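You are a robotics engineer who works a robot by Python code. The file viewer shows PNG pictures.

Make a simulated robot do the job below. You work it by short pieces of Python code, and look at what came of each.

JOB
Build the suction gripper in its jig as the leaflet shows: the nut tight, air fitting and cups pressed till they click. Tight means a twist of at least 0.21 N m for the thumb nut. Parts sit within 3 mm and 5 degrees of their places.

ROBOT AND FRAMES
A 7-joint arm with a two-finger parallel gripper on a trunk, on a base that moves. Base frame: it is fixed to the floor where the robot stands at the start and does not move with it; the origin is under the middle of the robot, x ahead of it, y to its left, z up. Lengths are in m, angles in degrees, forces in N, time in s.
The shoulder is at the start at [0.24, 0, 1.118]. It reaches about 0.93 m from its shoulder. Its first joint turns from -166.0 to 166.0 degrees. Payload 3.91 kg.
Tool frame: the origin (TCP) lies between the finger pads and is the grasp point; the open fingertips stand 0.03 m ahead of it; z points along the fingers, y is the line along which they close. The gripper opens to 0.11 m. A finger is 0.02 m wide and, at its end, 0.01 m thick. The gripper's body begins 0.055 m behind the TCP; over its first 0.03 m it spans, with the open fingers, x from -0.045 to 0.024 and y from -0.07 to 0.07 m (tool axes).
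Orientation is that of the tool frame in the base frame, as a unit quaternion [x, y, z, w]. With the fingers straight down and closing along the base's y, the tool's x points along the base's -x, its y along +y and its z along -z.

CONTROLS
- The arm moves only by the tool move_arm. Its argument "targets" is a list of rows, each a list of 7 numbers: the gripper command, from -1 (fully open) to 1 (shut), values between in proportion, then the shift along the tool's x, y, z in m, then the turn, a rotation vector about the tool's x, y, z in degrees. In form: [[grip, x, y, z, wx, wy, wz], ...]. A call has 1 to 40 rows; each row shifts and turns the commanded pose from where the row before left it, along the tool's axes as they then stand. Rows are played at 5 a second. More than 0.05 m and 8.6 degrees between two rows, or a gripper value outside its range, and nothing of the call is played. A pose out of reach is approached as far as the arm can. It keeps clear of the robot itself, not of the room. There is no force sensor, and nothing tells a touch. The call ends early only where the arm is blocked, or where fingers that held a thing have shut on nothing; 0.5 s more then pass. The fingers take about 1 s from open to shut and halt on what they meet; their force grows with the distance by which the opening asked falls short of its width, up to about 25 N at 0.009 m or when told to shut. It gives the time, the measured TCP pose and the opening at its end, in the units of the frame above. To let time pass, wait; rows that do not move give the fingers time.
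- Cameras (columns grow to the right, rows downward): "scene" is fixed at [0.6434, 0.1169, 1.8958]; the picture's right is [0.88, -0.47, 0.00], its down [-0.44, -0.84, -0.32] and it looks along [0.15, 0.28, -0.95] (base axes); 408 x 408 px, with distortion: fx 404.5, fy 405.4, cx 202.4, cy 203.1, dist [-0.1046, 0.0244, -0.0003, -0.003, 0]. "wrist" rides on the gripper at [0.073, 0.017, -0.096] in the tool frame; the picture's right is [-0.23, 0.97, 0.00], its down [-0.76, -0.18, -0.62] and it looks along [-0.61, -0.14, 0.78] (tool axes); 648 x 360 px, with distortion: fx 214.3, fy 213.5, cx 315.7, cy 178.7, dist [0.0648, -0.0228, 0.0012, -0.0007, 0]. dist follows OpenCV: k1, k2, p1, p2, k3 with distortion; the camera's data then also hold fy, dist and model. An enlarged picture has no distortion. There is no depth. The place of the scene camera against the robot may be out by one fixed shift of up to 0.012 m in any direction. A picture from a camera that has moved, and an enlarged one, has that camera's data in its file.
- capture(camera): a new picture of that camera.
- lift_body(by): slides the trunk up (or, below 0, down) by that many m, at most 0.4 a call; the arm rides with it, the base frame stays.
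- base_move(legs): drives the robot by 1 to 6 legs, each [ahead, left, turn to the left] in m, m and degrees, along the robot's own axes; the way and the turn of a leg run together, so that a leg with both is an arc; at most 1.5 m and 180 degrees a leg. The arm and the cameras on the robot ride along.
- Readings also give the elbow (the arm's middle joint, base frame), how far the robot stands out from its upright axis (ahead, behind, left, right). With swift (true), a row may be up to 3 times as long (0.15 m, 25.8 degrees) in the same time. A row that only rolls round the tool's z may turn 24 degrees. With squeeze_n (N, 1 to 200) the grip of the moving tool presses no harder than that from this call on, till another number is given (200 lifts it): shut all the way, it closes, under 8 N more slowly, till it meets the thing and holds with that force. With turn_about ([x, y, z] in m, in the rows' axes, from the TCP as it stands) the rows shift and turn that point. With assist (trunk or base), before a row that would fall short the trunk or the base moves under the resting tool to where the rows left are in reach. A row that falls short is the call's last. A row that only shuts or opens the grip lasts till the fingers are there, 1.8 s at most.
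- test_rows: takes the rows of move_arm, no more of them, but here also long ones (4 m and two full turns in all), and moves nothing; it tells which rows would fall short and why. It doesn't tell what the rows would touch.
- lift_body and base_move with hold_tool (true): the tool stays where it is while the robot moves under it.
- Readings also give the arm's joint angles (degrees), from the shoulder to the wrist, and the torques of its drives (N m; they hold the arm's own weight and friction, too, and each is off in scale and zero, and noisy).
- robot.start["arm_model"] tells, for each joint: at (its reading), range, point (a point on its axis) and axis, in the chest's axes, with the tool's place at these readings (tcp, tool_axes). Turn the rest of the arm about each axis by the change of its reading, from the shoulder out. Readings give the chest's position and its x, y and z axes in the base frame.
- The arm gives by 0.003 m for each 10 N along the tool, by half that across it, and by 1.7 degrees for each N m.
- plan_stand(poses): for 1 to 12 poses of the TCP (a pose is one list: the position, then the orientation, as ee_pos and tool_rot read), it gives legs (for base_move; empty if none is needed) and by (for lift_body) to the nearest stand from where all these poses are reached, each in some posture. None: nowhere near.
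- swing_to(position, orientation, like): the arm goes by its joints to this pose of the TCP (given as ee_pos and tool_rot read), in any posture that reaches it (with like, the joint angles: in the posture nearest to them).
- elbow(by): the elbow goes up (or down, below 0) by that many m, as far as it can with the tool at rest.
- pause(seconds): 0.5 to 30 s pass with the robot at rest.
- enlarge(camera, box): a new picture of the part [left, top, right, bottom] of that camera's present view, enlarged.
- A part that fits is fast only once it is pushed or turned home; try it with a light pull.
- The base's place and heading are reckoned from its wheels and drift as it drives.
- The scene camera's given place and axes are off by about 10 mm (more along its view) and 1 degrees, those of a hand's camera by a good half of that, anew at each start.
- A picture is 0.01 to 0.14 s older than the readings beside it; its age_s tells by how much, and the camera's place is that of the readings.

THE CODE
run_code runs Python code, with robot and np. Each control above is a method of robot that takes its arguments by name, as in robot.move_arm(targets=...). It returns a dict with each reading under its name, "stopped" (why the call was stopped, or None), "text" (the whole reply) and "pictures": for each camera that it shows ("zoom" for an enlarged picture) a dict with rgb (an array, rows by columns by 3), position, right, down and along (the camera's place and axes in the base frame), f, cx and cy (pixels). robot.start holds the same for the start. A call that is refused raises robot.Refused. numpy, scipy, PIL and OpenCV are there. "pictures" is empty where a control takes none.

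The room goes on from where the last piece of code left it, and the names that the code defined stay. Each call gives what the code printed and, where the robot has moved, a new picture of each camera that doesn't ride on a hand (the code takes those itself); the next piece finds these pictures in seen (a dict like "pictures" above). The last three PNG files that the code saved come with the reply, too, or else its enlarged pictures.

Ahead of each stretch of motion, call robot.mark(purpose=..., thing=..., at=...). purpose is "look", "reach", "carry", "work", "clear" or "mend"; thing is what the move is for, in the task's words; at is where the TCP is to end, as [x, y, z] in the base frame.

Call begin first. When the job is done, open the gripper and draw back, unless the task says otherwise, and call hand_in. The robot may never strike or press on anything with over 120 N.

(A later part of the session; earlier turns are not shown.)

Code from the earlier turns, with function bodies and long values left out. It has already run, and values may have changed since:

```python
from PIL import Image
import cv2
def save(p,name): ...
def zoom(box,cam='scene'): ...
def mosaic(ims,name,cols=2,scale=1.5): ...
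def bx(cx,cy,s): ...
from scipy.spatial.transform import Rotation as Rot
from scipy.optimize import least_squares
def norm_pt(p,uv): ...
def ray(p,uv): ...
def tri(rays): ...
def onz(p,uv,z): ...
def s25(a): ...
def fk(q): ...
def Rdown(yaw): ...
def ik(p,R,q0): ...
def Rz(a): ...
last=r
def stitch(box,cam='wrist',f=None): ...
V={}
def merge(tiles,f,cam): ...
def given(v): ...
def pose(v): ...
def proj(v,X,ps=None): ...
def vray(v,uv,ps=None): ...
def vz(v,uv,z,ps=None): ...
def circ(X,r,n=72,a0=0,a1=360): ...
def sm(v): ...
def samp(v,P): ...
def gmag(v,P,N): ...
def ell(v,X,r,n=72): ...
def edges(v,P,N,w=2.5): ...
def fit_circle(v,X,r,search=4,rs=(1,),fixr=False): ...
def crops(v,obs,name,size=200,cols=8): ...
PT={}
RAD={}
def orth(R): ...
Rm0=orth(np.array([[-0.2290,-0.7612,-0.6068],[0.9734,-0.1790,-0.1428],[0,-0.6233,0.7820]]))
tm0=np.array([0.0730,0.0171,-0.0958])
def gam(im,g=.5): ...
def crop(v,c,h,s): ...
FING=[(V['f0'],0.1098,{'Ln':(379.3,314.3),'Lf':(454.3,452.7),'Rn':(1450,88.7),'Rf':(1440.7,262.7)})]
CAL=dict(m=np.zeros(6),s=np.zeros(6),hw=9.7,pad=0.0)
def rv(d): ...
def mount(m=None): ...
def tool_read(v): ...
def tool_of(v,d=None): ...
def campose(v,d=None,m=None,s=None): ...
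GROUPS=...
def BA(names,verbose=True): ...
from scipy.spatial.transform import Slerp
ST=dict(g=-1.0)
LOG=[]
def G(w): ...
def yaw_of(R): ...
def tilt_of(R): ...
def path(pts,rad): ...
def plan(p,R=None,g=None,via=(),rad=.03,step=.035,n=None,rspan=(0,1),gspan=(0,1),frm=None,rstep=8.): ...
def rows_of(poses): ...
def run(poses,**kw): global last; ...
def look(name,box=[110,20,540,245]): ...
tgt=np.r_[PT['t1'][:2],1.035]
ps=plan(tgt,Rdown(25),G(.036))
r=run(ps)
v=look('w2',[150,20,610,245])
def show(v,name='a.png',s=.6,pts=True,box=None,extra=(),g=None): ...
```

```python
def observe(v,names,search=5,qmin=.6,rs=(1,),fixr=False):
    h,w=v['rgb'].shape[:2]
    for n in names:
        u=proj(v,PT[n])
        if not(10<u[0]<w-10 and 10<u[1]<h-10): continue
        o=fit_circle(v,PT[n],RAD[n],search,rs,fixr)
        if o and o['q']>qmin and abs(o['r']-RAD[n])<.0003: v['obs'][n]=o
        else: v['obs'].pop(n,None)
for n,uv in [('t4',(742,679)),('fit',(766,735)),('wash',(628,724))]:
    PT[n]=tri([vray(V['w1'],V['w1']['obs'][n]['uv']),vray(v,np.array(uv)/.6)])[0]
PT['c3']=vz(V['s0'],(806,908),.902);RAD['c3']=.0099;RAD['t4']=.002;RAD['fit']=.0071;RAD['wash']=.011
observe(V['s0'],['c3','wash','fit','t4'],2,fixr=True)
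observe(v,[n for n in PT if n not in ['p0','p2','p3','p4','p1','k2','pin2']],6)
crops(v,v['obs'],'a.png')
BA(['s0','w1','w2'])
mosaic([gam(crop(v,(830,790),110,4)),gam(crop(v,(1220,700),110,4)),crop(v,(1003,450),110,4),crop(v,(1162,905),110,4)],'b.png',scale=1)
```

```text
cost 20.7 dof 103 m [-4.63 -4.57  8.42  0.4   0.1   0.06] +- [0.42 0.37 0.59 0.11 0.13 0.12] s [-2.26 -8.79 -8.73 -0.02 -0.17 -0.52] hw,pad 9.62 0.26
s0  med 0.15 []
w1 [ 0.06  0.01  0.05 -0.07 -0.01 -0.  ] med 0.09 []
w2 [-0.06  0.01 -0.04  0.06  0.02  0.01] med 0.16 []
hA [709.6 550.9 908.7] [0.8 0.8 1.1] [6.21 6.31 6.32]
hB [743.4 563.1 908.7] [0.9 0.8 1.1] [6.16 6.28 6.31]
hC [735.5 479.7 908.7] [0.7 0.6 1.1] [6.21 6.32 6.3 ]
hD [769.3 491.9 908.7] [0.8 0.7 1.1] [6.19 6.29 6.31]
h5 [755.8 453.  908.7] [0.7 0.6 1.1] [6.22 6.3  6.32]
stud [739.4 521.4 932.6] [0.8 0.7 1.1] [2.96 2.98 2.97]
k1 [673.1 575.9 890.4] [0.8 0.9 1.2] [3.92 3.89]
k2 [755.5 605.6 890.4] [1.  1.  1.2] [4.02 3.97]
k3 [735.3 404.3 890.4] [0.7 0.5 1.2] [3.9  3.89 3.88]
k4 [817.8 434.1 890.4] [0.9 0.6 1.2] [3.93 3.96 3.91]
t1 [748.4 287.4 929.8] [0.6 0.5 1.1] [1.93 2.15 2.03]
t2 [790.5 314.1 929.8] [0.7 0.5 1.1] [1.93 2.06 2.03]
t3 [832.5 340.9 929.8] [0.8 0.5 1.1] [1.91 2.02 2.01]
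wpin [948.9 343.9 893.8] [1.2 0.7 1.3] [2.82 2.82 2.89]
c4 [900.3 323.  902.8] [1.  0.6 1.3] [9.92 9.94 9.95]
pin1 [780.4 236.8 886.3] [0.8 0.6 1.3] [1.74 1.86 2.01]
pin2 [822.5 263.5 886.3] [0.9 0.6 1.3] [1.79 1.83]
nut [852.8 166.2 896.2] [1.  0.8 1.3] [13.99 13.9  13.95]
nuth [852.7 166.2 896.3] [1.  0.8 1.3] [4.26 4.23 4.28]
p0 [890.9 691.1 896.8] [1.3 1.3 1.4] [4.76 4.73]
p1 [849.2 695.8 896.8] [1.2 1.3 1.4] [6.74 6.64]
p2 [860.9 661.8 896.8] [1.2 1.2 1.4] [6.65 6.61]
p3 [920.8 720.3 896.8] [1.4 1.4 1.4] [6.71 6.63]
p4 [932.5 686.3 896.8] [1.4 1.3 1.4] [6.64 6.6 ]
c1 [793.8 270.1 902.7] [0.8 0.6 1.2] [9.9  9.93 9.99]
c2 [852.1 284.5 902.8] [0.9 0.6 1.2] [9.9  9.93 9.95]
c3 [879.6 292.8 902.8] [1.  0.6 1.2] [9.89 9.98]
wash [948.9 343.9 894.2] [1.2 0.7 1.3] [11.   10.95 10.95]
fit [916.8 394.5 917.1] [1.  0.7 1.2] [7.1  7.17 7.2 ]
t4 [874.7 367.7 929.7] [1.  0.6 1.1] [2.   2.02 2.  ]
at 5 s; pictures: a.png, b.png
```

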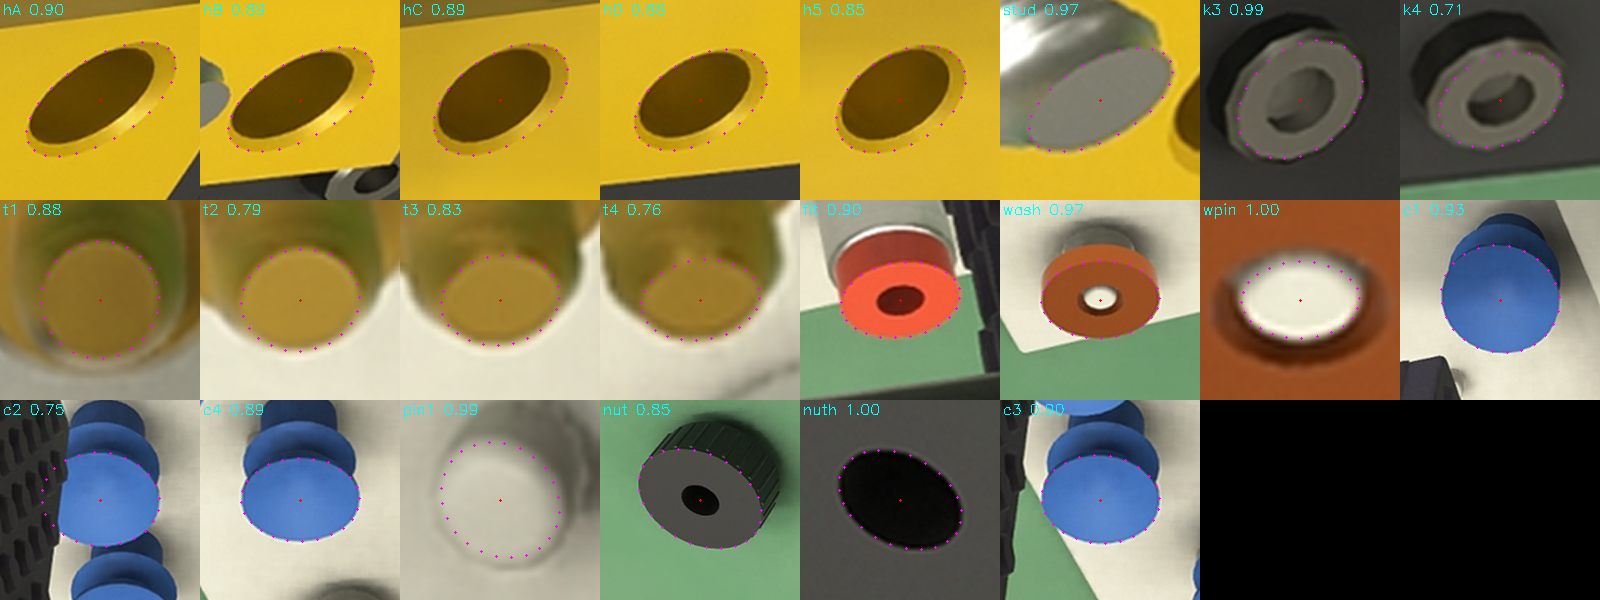

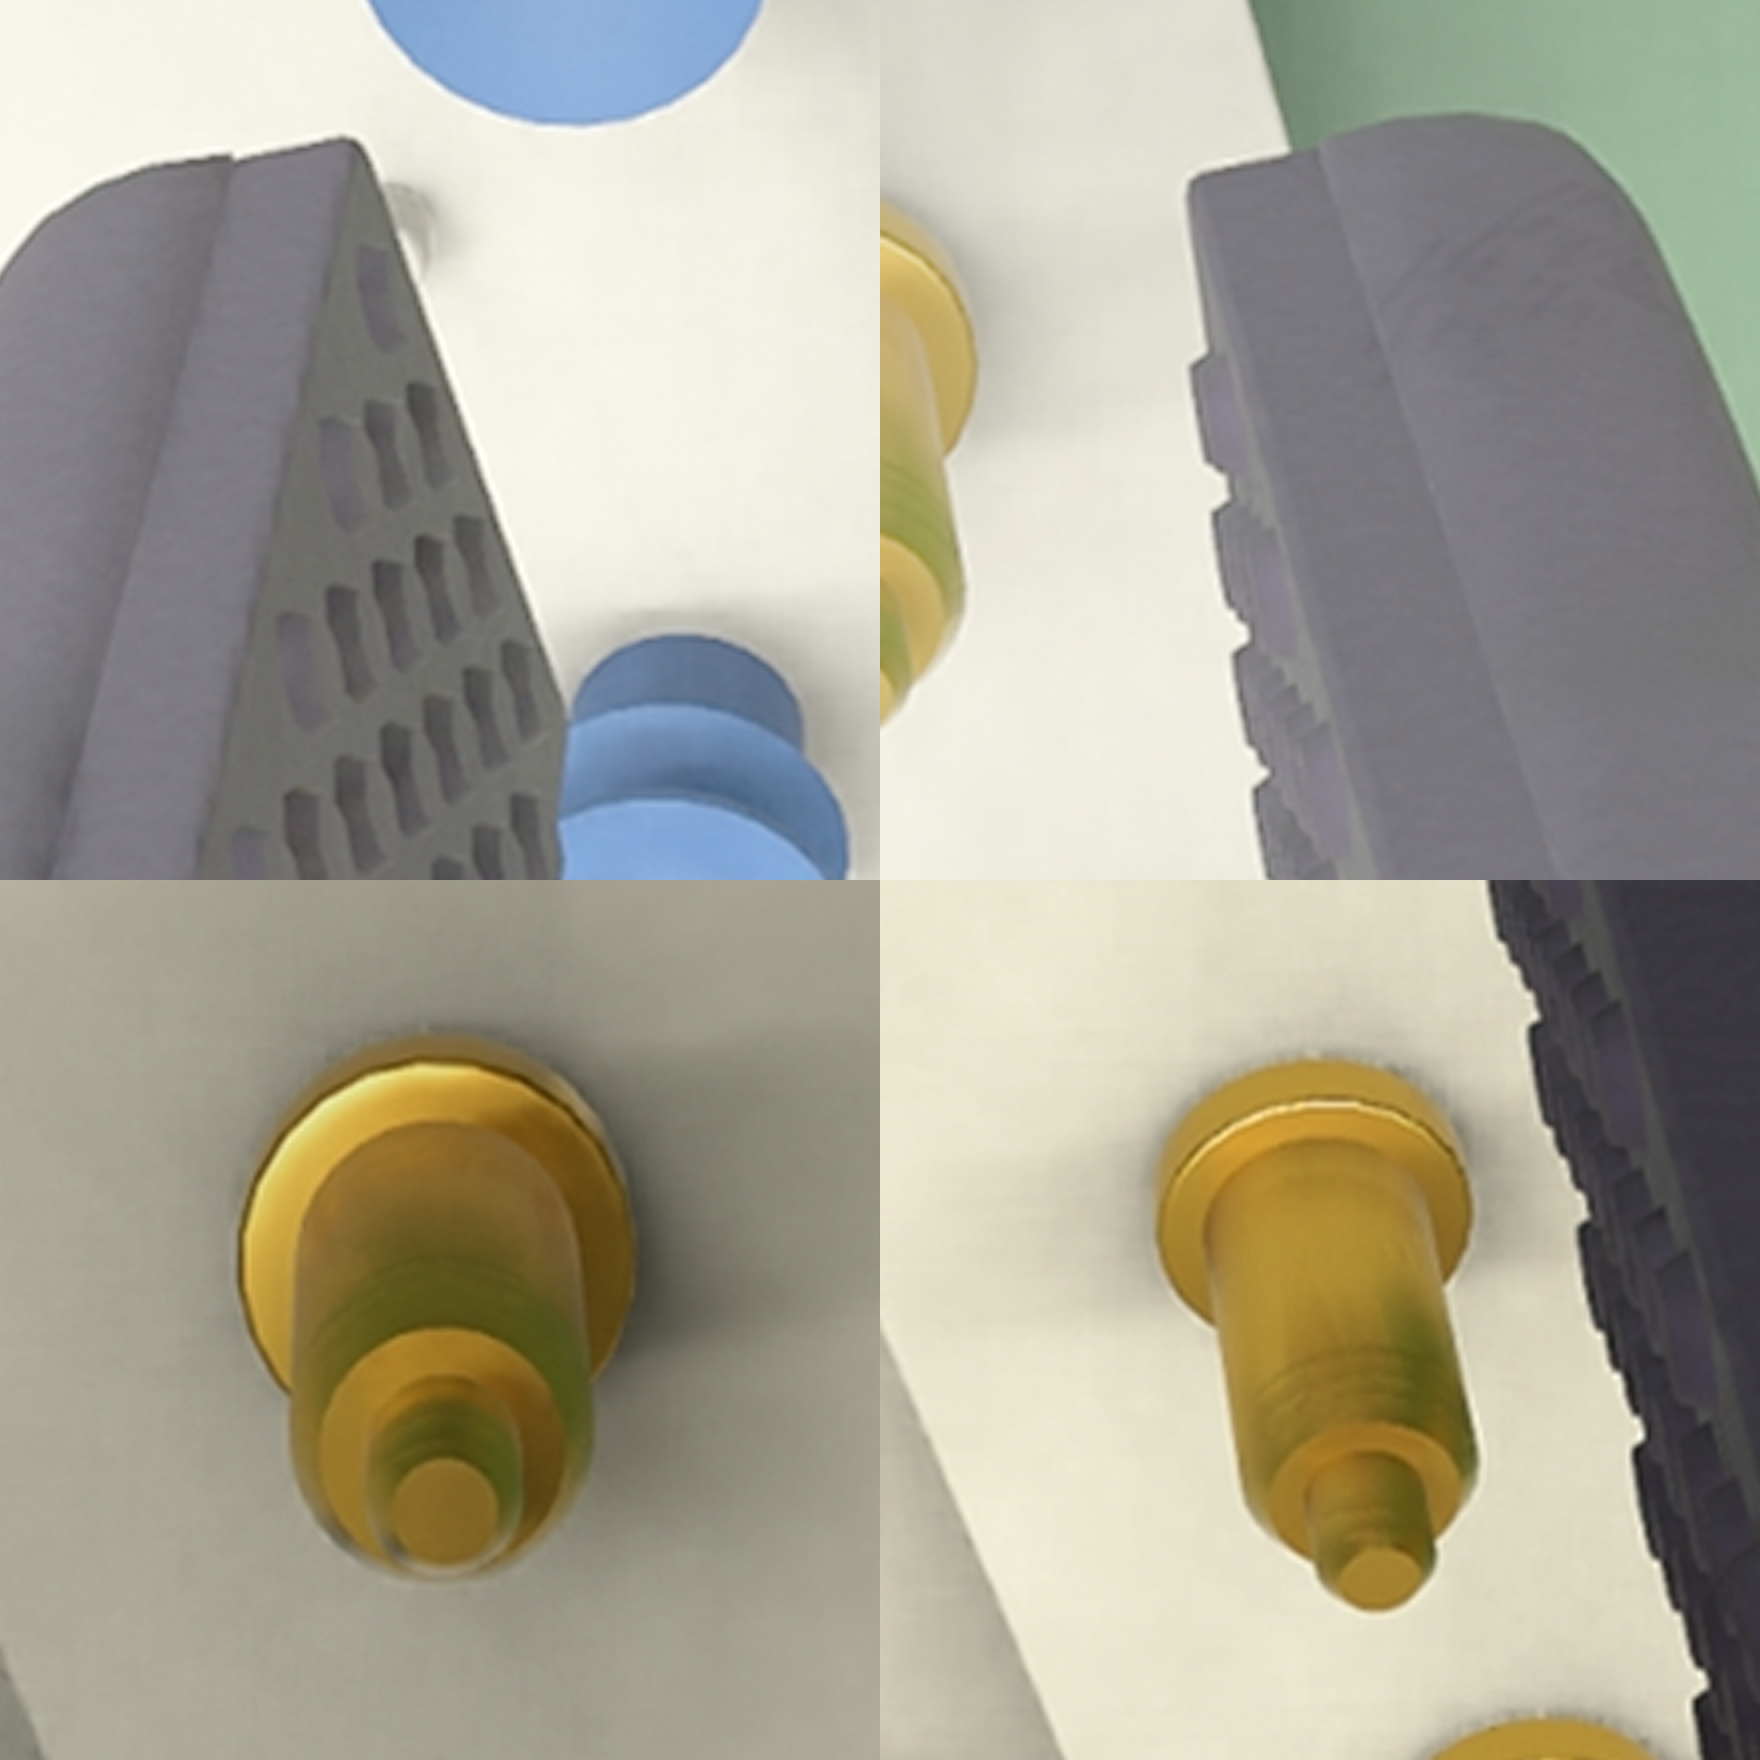

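```python
from scipy.ndimage import maximum_filter
def profile(vs,xy,zr,rr,arc=80,top=10,stepr=.1,stepz=.15):
    Z=np.arange(*zr,stepz);Rr=np.arange(*rr,stepr);S=np.zeros((len(Z),len(Rr)))
    for v in vs:
        C=pose(v)[1];a=np.arctan2(C[1]-xy[1],C[0]-xy[0])+np.radians(np.linspace(-arc,arc,41))
        X=np.zeros((len(Z),len(Rr),41,3));X[...,0]=xy[0]+Rr[None,:,None]*1e-3*np.cos(a);X[...,1]=xy[1]+Rr[None,:,None]*1e-3*np.sin(a);X[...,2]=Z[:,None,None]*1e-3
        P=proj(v,X);T=np.gradient(P,axis=2);N=np.stack([T[...,1],-T[...,0]],-1);N/=np.linalg.norm(N,axis=-1,keepdims=True)
        S+=np.log(3+np.minimum(gmag(v,P,N),50)).mean(-1)/len(vs)
    pk=np.argwhere(S==maximum_filter(S,7));pk=sorted(pk,key=lambda i:-S[tuple(i)])[:top]
    return [(round(float(Z[i]),1),round(float(Rr[j]),1),round(float(S[i,j]),2)) for i,j in pk]
v=V['w2']
FING.append((v,.0377,{'Ln':(720+357/4,680+131/4),'Lf':(720+568/4,680+713/4),'Rn':(1110+305/4,590+177/4)}))
for n,zr,rr in [('t3',(888,931),(1.5,9.5)),('t2',(888,931),(1.5,9.5)),('c4',(878,904),(4,11)),('c1',(878,904),(4,11)),('fit',(890,918),(5,9.5)),('wash',(878,896),(3,12)),('nut',(876,898),(12,15.5)),('hC',(892,910),(4,7)),('stud',(906,934),(2.5,5))]:
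    print(n,profile([V['w2'],V['w1']],PT[n][:2],zr,rr,top=8,arc=80 if n!='hC' else 179))
cs={'T1':((449,131),(657,133)),'T2':((315,212),(488,204)),'T3':((186,287),(317,267)),'T4':((641,838),(596,746)),'T5':((759,815),(717,743))}
for n,(a,b_) in cs.items(): print(n,tri([vray(V['w1'],a),vray(v,np.array(b_)/.6)]))
```

```text
t3 [(895.9, 8.1, 3.66), (900.7, 8.6, 3.64), (929.5, 1.9, 3.63), (923.1, 4.7, 3.27), (900.4, 6.1, 3.21), (923.4, 3.1, 3.14), (924.7, 5.7, 3.14), (890.2, 1.5, 3.05)]
t2 [(929.5, 1.9, 3.87), (900.4, 8.3, 3.75), (923.1, 4.7, 3.65), (922.9, 2.9, 3.53), (895.8, 8.1, 3.5), (925.3, 5.8, 3.42), (920.2, 1.5, 3.41), (900.3, 6.0, 3.36)]
c4 [(881.9, 6.6, 3.97), (903.0, 10.1, 3.91), (894.0, 10.0, 3.78), (878.0, 4.2, 3.41), (882.5, 8.5, 3.04), (895.8, 5.2, 2.88), (893.9, 5.3, 2.62), (899.6, 9.7, 2.62)]
c1 [(902.6, 9.9, 3.74), (881.9, 6.7, 3.68), (894.0, 9.9, 3.52), (887.9, 10.1, 2.5), (888.8, 10.6, 2.5), (891.2, 4.9, 2.46), (890.3, 4.5, 2.46), (893.7, 6.1, 2.43)]
fit [(911.4, 6.7, 3.87), (917.3, 7.3, 3.85), (910.5, 6.1, 3.82), (913.1, 7.8, 3.76), (896.1, 8.3, 3.36), (890.0, 5.0, 2.76), (908.1, 8.5, 2.01), (902.4, 8.3, 1.97)]
wash [(893.3, 3.0, 3.97), (893.4, 3.0, 3.97), (893.4, 3.1, 3.97), (893.6, 3.0, 3.97), (893.6, 3.1, 3.97), (893.7, 3.0, 3.97), (893.7, 3.1, 3.97), (893.7, 3.2, 3.97)]
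nut [(896.5, 14.2, 3.59), (878.8, 13.6, 3.02), (877.0, 12.2, 2.97), (883.3, 14.0, 2.6), (887.7, 14.7, 2.13), (888.9, 14.7, 2.11), (891.9, 14.7, 2.07), (891.0, 14.7, 2.06)]
hC [(907.4, 5.3, 3.78), (908.6, 6.3, 3.67), (897.7, 4.6, 2.36), (899.8, 4.0, 2.35), (902.5, 6.7, 2.07), (894.1, 5.8, 2.06), (896.2, 6.1, 1.97), (892.1, 6.4, 1.95)]
stud [(909.3, 4.0, 3.85), (932.5, 2.9, 3.53), (930.4, 2.5, 3.39), (910.8, 4.3, 3.27), (931.0, 4.1, 3.11), (931.6, 4.1, 3.09), (912.1, 4.4, 3.04), (927.0, 4.3, 2.99)]
T1 (array([0.7144, 0.295 , 0.8949]), [0.00019559762231690685, 0.00019559762231719123])
T2 (array([0.7411, 0.2537, 0.8949]), [4.6557903678866575e-05, 4.655790367926492e-05])
T3 (array([0.7736, 0.203 , 0.8806]), [3.075801743902169e-05, 3.075801743886875e-05])
T4 (array([0.9822, 0.3366, 0.882 ]), [6.0313650125881735e-05, 6.03136501257363e-05])
T5 (array([0.9509, 0.3871, 0.8961]), [1.301017232291659e-05, 1.3010172322779317e-05])
at 5 s; pictures: none, as the robot has not moved
```

```python
def report(v):
    R,p=tool_of(v);c=v['cmd'];print('tool',(p*1e3).round(2),'yaw',yaw_of(R).round(2),'tilt',tilt_of(R).round(2),'| err',((p-c['p'])*1e3).round(2),np.degrees(Rot.from_matrix(R@c['R'].T).as_rotvec()).round(2));return R,p
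def intool(v,X):
    R,p=tool_of(v);return (np.asarray(X)-p)@R*1e3
R,p=report(v)
E=p-ST['p']
tgt=np.r_[PT['t1'][:2],.933]
robot.mark(purpose='reach',thing='first stem',at=list(tgt))
r=run(plan(tgt-E,g=G(.028),step=.03))
v=look('w3');show(v)
```

```text
tool [ 748.85  287.74 1035.65] yaw 24.93 tilt [-0.25 -0.05] | err [0.69 0.6  0.65] [-0.05  0.25 -0.07]
t 6.4 stopped None | read-cmd mm [-0.5  0.7  1.5] w 0.0289 q [-38.3, 101.4, 91.5, 131.9, 82.5, 81.1, 83.0] tau [-0.7, 13.48, -8.12, -0.58, -0.06, -0.01, -0.04] chest z 1.1175
at 6 s; pictures: scene, a.png
```

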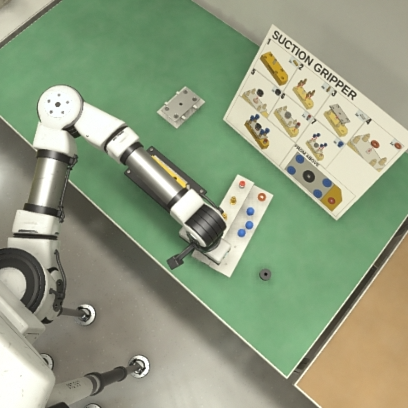

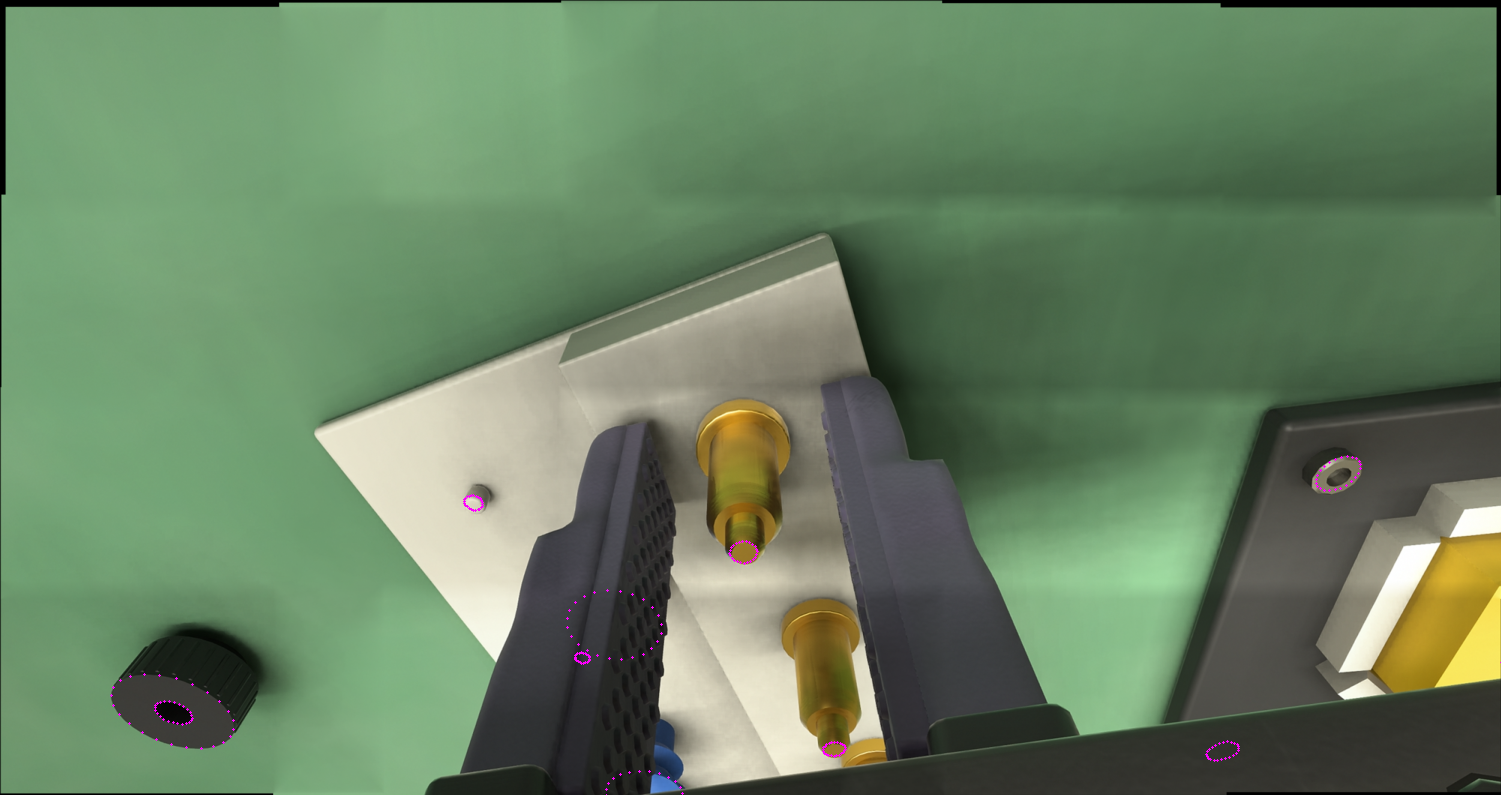

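```python
observe(v,['t1','t2','pin1','nut','nuth','k3'],6);crops(v,v['obs'],'a.png')
VIEWS=['s0','w1','w2','w3'];BA(VIEWS,False)
R,p=report(v);print(intool(v,PT['t1']),PT['t1'],PT['hB'])
print(profile([v],PT['t1'][:2],(892,931),(1.5,9.5),stepr=.05,stepz=.1,top=12))
```

```text
cost 31.3 dof 121 m [-4.32 -4.47  7.75  0.41  0.1   0.03] +- [0.34 0.29 0.46 0.09 0.11 0.11] s [-2.79 -8.31 -8.34 -0.04 -0.18 -0.53] hw,pad 9.61 0.6
s0  med 0.16 []
w1 [ 0.14  0.02  0.02 -0.06 -0.02 -0.04] med 0.11 []
w2 [-0.02  0.13  0.06  0.07  0.01 -0.03] med 0.15 []
w3 [-0.11 -0.14 -0.06 -0.01  0.02  0.07] med 0.23 []
tool [747.15 287.62 932.4 ] yaw 24.79 tilt [ 0.21 -0.23] | err [-0.53  0.83  0.05] [-0.23 -0.21 -0.21]
[-0.7431 -0.4614  1.8433] [0.748  0.2875 0.9306] [0.7431 0.563  0.9096]
[(900.8, 8.2, 3.86), (901.7, 8.5, 3.69), (902.2, 8.6, 3.63), (897.5, 8.5, 3.5), (899.9, 7.7, 3.43), (930.6, 2.1, 3.38), (924.1, 4.8, 3.29), (924.1, 3.1, 3.23), (897.6, 6.6, 3.03), (896.8, 6.2, 3.0), (892.1, 3.7, 2.95), (894.4, 4.9, 2.89)]
at 6 s; pictures: a.png
```

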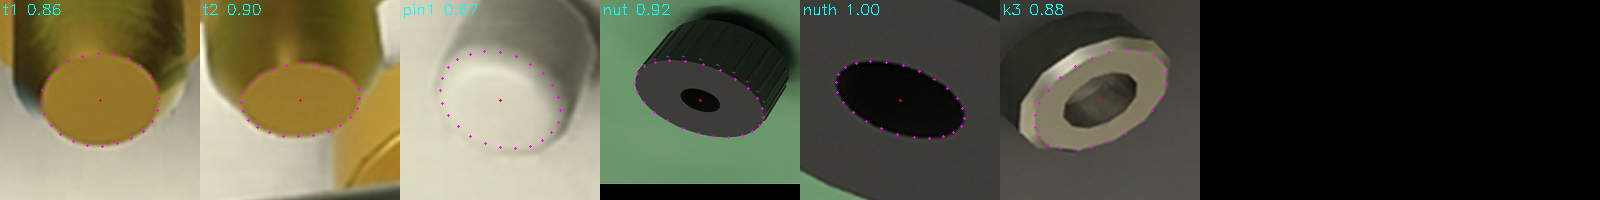

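```python
def grip(g,**kw): return run([(ST['p'],ST['R'],g)],**kw)
robot.mark(purpose='reach',thing='first stem',at=list(ST['p']))
r=grip(1,squeeze_n=20)
v=look('w4',[110,100,540,245])
observe(v,['t1','t2','pin1','nut','nuth','k3'],9)
def locate(v,skip=(),prior=None):
    ns=[n for n in v['obs'] if n not in skip];P=np.array([PT[n] for n in ns]);uv=np.array([v['obs'][n]['uv'] for n in ns])
    def f(d):
        e=((proj(v,P,campose(v,d))-uv)/.5).ravel();return np.r_[np.sign(e)*np.sqrt(4*np.log1p(e*e/4)) if rb else e,d/[.5,.5,.5,.07,.07,.07]]
    rb=False;s=least_squares(f,np.zeros(6));rb=True;s=least_squares(f,s.x);v['d']=s.x;v['pose']=campose(v)
    print('d',s.x.round(2),{n:round(float(e),1) for n,e in zip(ns,np.linalg.norm(proj(v,P)-uv,axis=1))});return report(v)
locate(v,['t1'])
print(intool(v,vz(v,v['obs']['t1']['uv'],PT['t1'][2])),intool(v,PT['t1']))
def around(v,X,w=300,h=250):
    c=proj(v,X);return [c[0]-w,c[1]-h,c[0]+w,c[1]+h]
show(v,s=2,box=around(v,PT['t1']-[0,0,.015]),extra=[(PT['t1']-[0,0,.0335],.0084),(PT['t1']-[0,0,.0297],.0082)])
```

```text
t 7.5 stopped None | read-cmd mm [-0.6  0.8  1.5] w 0.0111 q [-38.3, 101.4, 91.5, 131.9, 82.5, 81.1, 83.0] tau [-0.51, 12.99, -8.01, -0.89, 0.0, -0.07, -0.03] chest z 1.1175
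d [-0.16 -0.13 -0.06 -0.03 -0.01  0.07] {'pin1': 0.5, 'nut': 0.2, 'nuth': 0.2, 'k3': 0.0}
tool [747.06 287.75 932.4 ] yaw 24.79 tilt [ 0.24 -0.23] | err [-0.62  0.95  0.05] [-0.23 -0.24 -0.21]
[-0.7079 -0.144   1.8462] [-0.7756 -0.6084  1.8489]
at 8 s; pictures: scene, a.png
```

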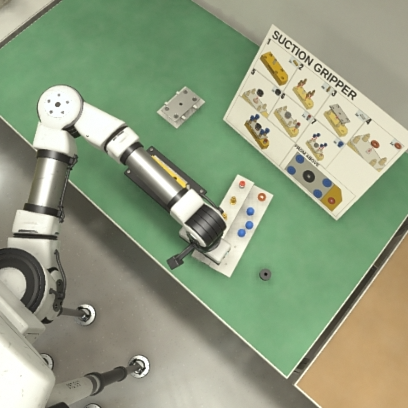

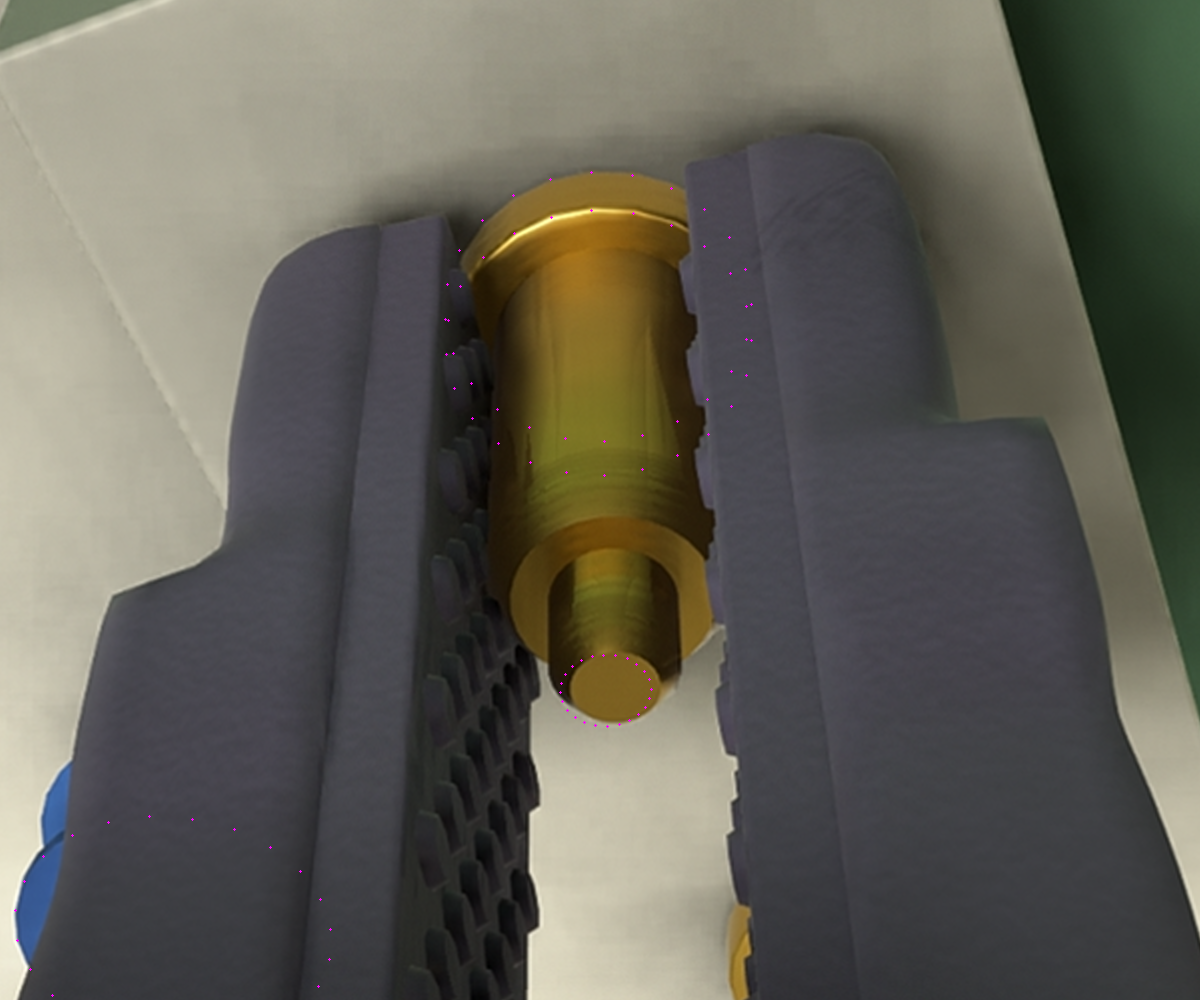

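```python
off=np.array([-.71,-.1,0])*1e-3
tgt=np.r_[(PT['hB']-ST['R']@off)[:2],.964]
robot.mark(purpose='carry',thing='first stem',at=list(tgt))
r=run(plan(tgt,via=[np.r_[ST['p'][:2],1.005],np.r_[tgt[:2],1.005]],rad=[.045,.03],step=.035))
BOX=[110,20,540,245]
v=look('w5')
JIG=['hA','hB','hC','hD','h5','stud','k1','k2','k3','k4']
observe(v,JIG,9);locate(v);show(v);crops(v,v['obs'],'b.png')
```

```text
t 11.4 stopped None | read-cmd mm [ 1.6 -0.1 -0.8] w 0.0111 q [-72.7, 95.6, 85.1, 119.4, 82.6, 91.2, 128.8] tau [-0.28, 15.06, -8.8, -0.41, 0.06, -0.07, -0.07] chest z 1.1175
d [-0.17 -0.55  0.5  -0.11 -0.01  0.04] {'hA': 0.5, 'hB': 0.7, 'hC': 0.2, 'hD': 0.6, 'h5': 0.6, 'stud': 0.5, 'k2': 1.1, 'k4': 0.3}
tool [744.25 562.22 963.61] yaw 24.84 tilt [ 0.07 -0.33] | err [ 1.86 -0.58 -0.39] [-0.33 -0.07 -0.16]
at 11 s; pictures: scene, a.png, b.png
```

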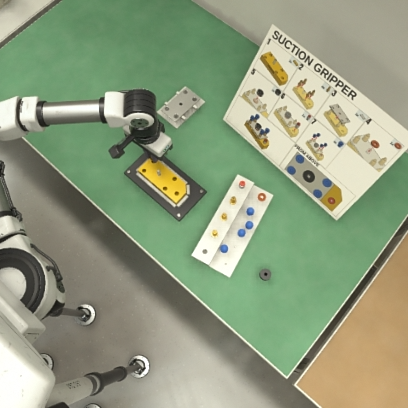

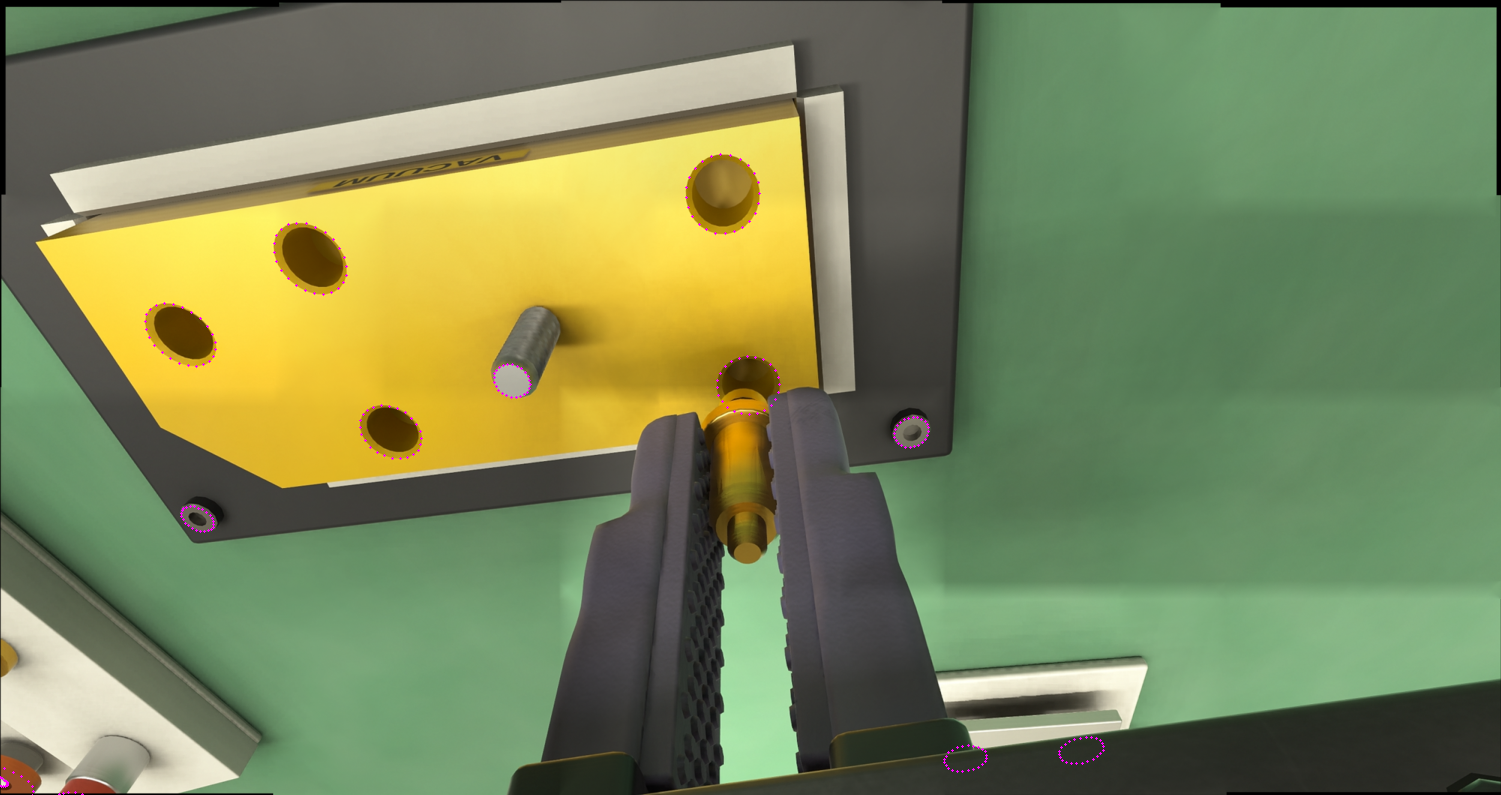

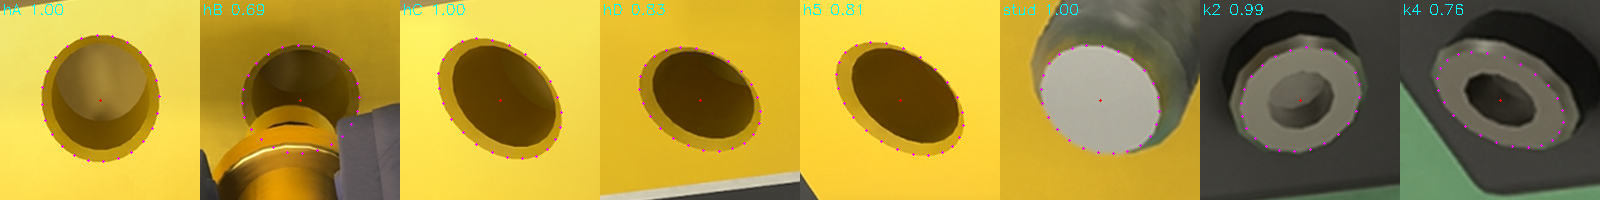

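```python
VIEWS.append('w5');BA(VIEWS,False)
def totool(v,Xt):
    R,p=tool_of(v);return p+np.asarray(Xt)@R.T*1e-3
locate(V['w4'],['t1']);top=intool(V['w4'],vz(V['w4'],V['w4']['obs']['t1']['uv'],PT['t1'][2]));print('top',top)
R,p=report(v)
o=fit_circle(v,totool(v,top),.002,5);print(intool(v,o['X']),o['X'],PT['hB'],PT['t1'])
pr=profile([v],o['X'][:2],(910,935),(3.5,9.5),arc=35,stepr=.05,stepz=.1,top=12);print(pr)
Xs=o['X']
show(v,s=3,box=around(v,Xs-[0,0,.03],200,200),extra=[(Xs-[0,0,.0335],.0084),(Xs-[0,0,.0297],.0082),(Xs-[0,0,.044],.005)])
print(profile([v],PT['hA'][:2],(890,911),(4,7),arc=179,stepr=.05,stepz=.1,top=5))
```

```text
cost 36.2 dof 137 m [-4.31 -4.33  7.77  0.46  0.09  0.05] +- [0.32 0.23 0.45 0.07 0.09 0.08] s [-3.2  -8.39 -7.53 -0.04 -0.2  -0.55] hw,pad 9.61 0.6
s0  med 0.18 []
w1 [ 0.07  0.3   0.09 -0.04 -0.02 -0.04] med 0.11 []
w2 [ 0.    0.15 -0.02  0.08  0.01 -0.04] med 0.14 []
w3 [-0.06 -0.19 -0.26 -0.    0.02  0.07] med 0.21 []
w5 [-0.   -0.25  0.19 -0.05 -0.02  0.03] med 0.12 []
d [-0.1  -0.17 -0.26 -0.02 -0.01  0.06] {'pin1': 0.5, 'nut': 0.2, 'nuth': 0.2, 'k3': 0.1}
tool [747.11 287.71 932.21] yaw 24.78 tilt [ 0.23 -0.23] | err [-0.57  0.92 -0.15] [-0.23 -0.23 -0.22]
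top [-0.7883 -0.1219  1.9553]
tool [744.41 562.52 963.3 ] yaw 24.83 tilt [ 0.08 -0.27] | err [ 2.02 -0.28 -0.7 ] [-0.27 -0.08 -0.17]
[-0.7784 -0.0788  1.9551] [0.7452 0.5628 0.9613] [0.7433 0.5634 0.9091] [0.7481 0.2875 0.9303]
[(917.1, 5.0, 3.95), (916.4, 4.7, 3.95), (915.5, 4.3, 3.93), (931.1, 7.6, 3.9), (929.7, 7.2, 3.86), (925.9, 5.2, 3.85), (926.5, 5.5, 3.85), (922.5, 3.5, 3.85), (927.3, 6.0, 3.84), (923.1, 3.7, 3.84), (924.8, 4.7, 3.84), (923.9, 4.1, 3.83)]
[(908.9, 6.3, 3.97), (909.0, 6.3, 3.97), (909.1, 6.3, 3.97), (909.1, 6.3, 3.97), (909.2, 6.3, 3.97)]
at 11 s; pictures: a.png
```

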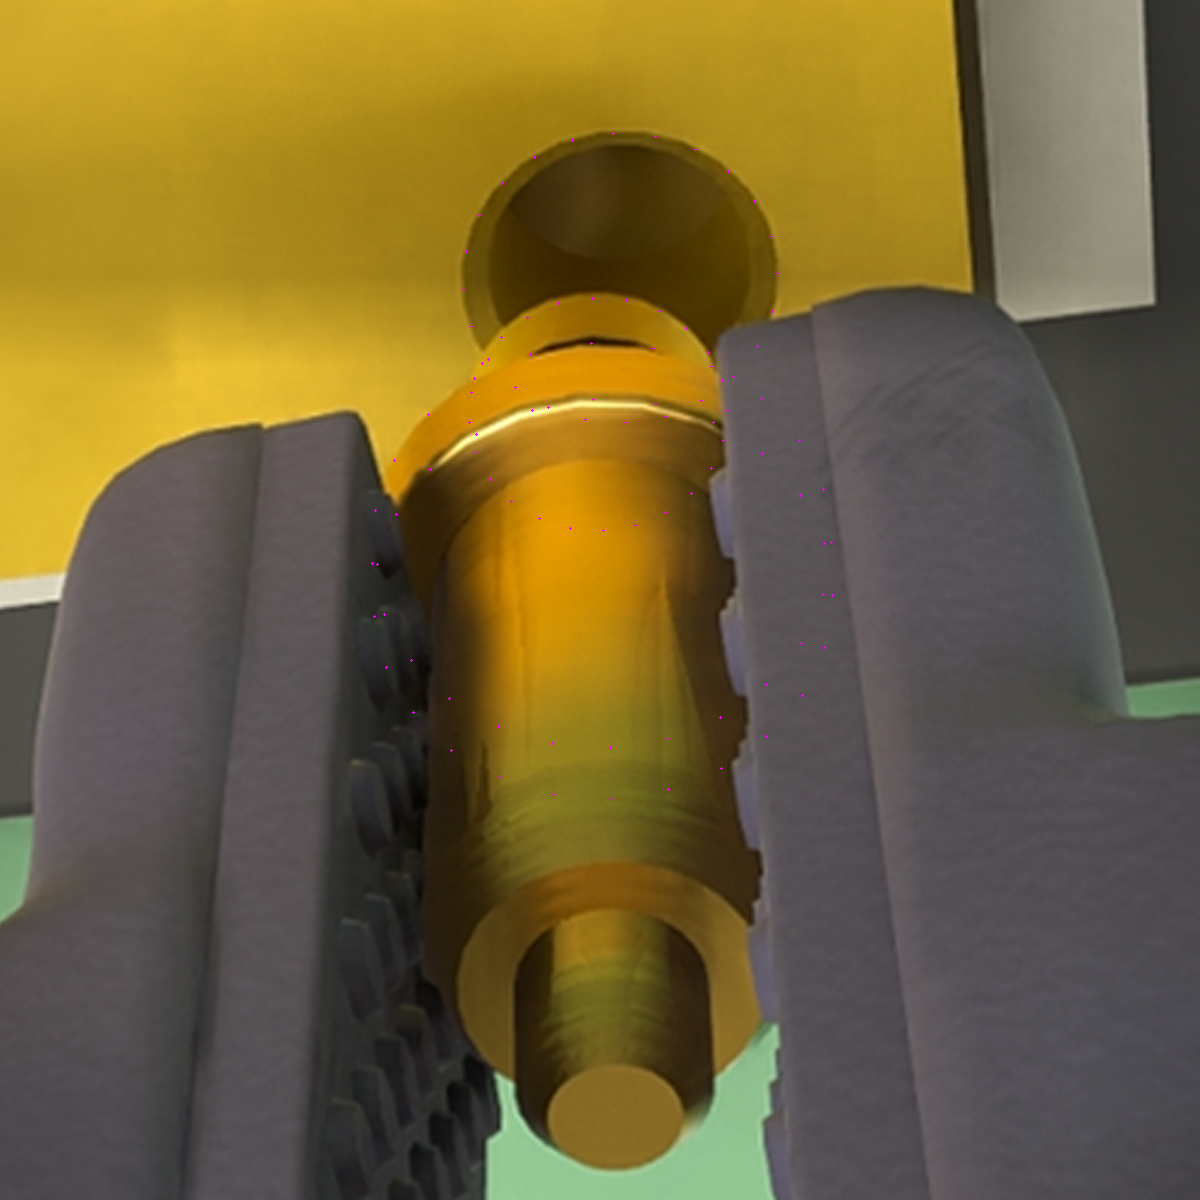

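```python
def rel(d,R=None,g=None,n=None,step=.01,**kw):
    return run(plan(ST['p']+np.array(d)*1e-3,R,g,n=n,step=step),**kw)
NV=[5]
def see(feats,box=BOX,skip=(),search=9):
    NV[0]+=1;v=look('w%d'%NV[0],box);observe(v,feats,search);print('view w%d'%NV[0]);locate(v,skip);return v
robot.mark(purpose='carry',thing='first stem',at=[.7425,.5632,.9445])
rel([-1.9,.7,-5.5])
v=see([n for n in JIG if n!='hB'])
o=fit_circle(v,totool(v,top),.002,5);Xs=o['X'];print(intool(v,Xs),(Xs-PT['hB'])*1e3)
show(v,s=2,box=around(v,Xs-[0,0,.03],200,200),extra=[(Xs-[0,0,.0335],.0084),(Xs-[0,0,.0297],.0082),(Xs-[0,0,.044],.005)]);
```

```text
t 12.3 stopped None | read-cmd mm [ 1.2 -0.1  0. ] w 0.0111 q [-73.1, 95.2, 85.7, 119.8, 83.3, 90.9, 128.9] tau [-1.0, 14.23, -8.69, -0.24, 0.07, -0.15, -0.02] chest z 1.1175
view w6
d [ 0.03  0.32 -0.2   0.03  0.04  0.  ] {'hA': 0.2, 'hC': 0.1, 'hD': 0.2, 'h5': 0.1, 'stud': 0.1, 'k2': 0.1, 'k4': 0.3}
tool [742.11 563.5  957.7 ] yaw 24.83 tilt [ 0.09 -0.25] | err [ 1.62 -0.   -0.8 ] [-0.25 -0.09 -0.17]
[-0.7791 -0.0763  1.9551] [-0.46    0.3942 46.634 ]
at 12 s; pictures: scene, a.png
```

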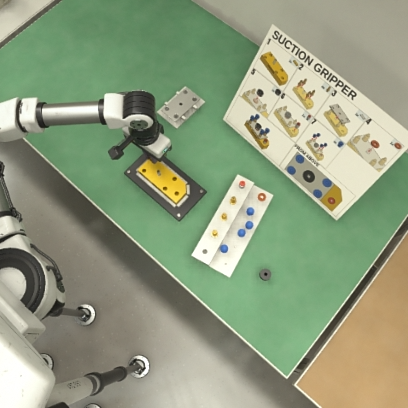

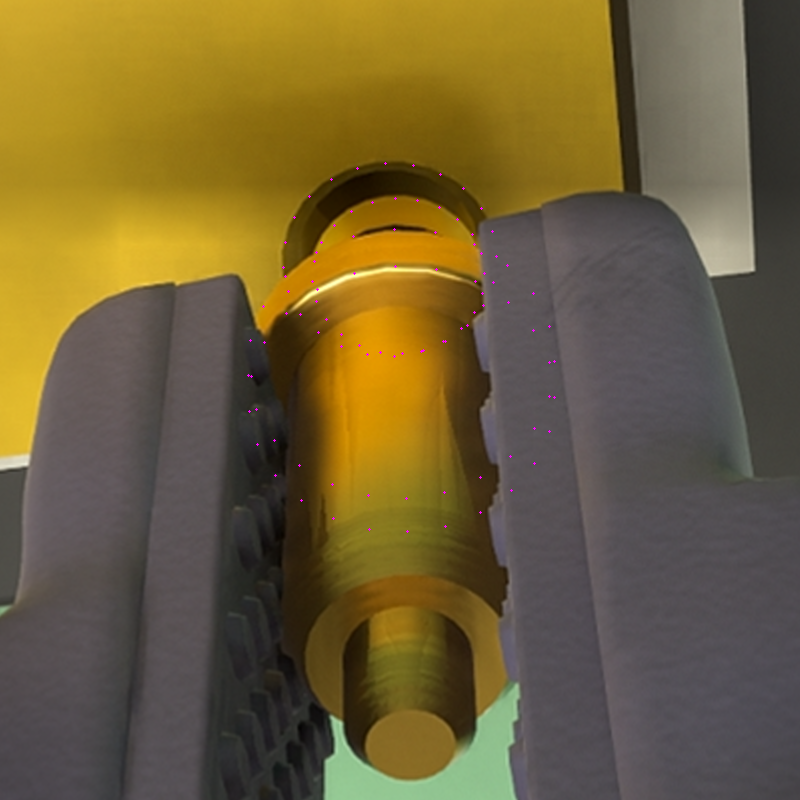

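```python
rel([.3,-.2,-13.2],step=.004)
v=see([n for n in JIG if n!='hB'])
o=fit_circle(v,totool(v,top),.002,8);Xs=o['X'];print(intool(v,Xs),(Xs-PT['hB'])*1e3)
show(v,s=2,box=around(v,Xs-[0,0,.03],200,200),extra=[(PT['hB'],.0084),(PT['hB']+[0,0,.004],.0082)]);
```

```text
t 13.5 stopped None | read-cmd mm [0.1 1.1 1.3] w 0.0111 q [-73.2, 94.4, 87.2, 120.1, 84.7, 90.0, 128.8] tau [-0.38, 14.32, -8.81, -0.67, 0.05, -0.03, -0.01] chest z 1.1175
view w7
d [ 0.26 -0.31  0.26  0.02  0.05 -0.1 ] {'hA': 1.7, 'hC': 0.3, 'hD': 0.4, 'h5': 0.6, 'stud': 0.3, 'k2': 3.4}
tool [741.99 563.64 945.75] yaw 24.76 tilt [ 0.14 -0.21] | err [1.2  0.34 0.45] [-0.21 -0.14 -0.24]
[-0.7796 -0.0713  1.9551] [-0.5811  0.5374 34.69  ]
at 14 s; pictures: scene, a.png
```

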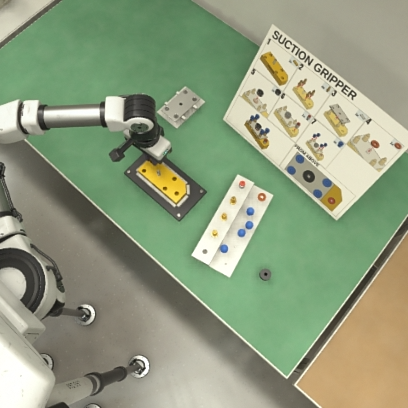

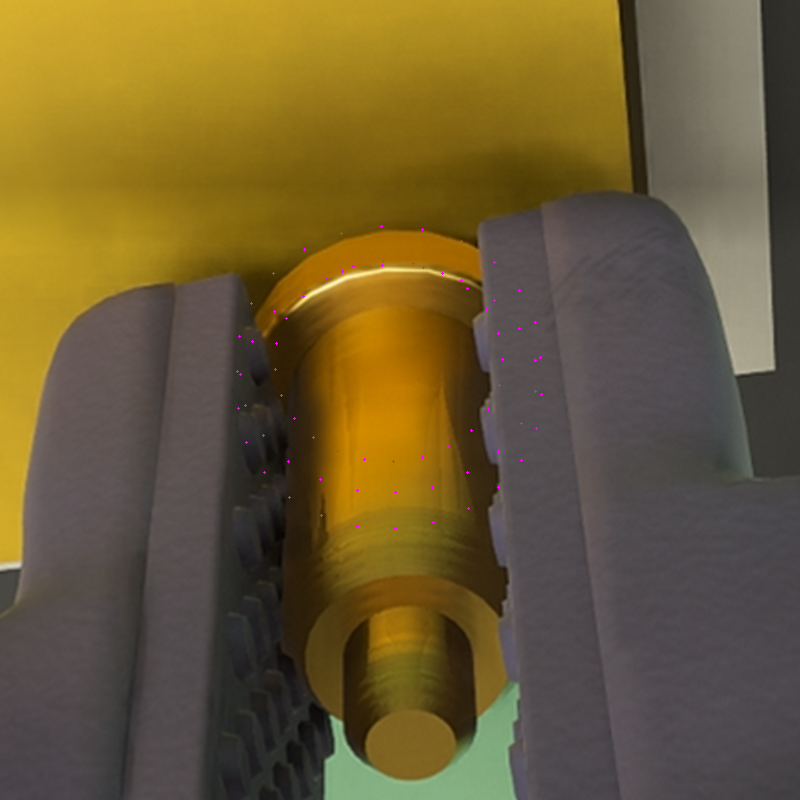

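```python
locate(v,['k2','k4']);print(proj(v,PT['k2'])-v['obs']['k2']['uv'],(vz(v,v['obs']['k2']['uv'],PT['k2'][2])-PT['k2'])*1e3,(totool(v,top)-PT['hB'])*1e3)
robot.mark(purpose='clear',thing='first stem',at=list(np.r_[ST['p'][:2],.985]))
grip(G(.028))
v=see([n for n in JIG if n!='hB'],skip=['k2','k4'])
o=fit_circle(v,totool(v,top),.002,12);Xs=o['X'];print(intool(v,Xs),(Xs-PT['hB'])*1e3)
crops(v,v['obs'],'b.png')
for n in ['k2','k4']:
    if n in v['obs']: print(n,(vz(v,v['obs'][n]['uv'],PT[n][2])-PT[n])*1e3)
show(v,s=2,box=around(v,Xs-[0,0,.03],200,200),extra=[(PT['hB'],.0084),(PT['hB']+[0,0,.004],.0082)]);
```

```text
d [ 0.4  -0.34  0.15  0.01  0.02 -0.17] {'hA': 0.6, 'hC': 0.1, 'hD': 0.2, 'h5': 0.4, 'stud': 0.2}
tool [742.12 563.61 945.65] yaw 24.69 tilt [ 0.18 -0.22] | err [1.33 0.31 0.35] [-0.22 -0.18 -0.31]
[ 1.5161 -4.2096] [0.6617 0.0388 0.    ] [-0.4175  0.4636 34.5827]
t 14.3 stopped None | read-cmd mm [0.2 1.1 1.2] w 0.0279 q [-73.2, 94.3, 87.2, 120.1, 84.7, 90.0, 128.8] tau [-0.46, 14.7, -8.87, -0.27, -0.02, -0.04, -0.03] chest z 1.1175
view w8
d [ 0.42 -0.36  0.17  0.01  0.02 -0.17] {'hA': 0.6, 'hC': 0.1, 'hD': 0.2, 'h5': 0.4, 'stud': 0.2}
tool [742.2  563.58 945.61] yaw 24.69 tilt [ 0.18 -0.23] | err [1.41 0.27 0.31] [-0.23 -0.18 -0.31]
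[ 0.12   -0.0079  1.9537] [-1.2131  0.1565 34.5476]
at 14 s; pictures: scene, b.png, a.png
```

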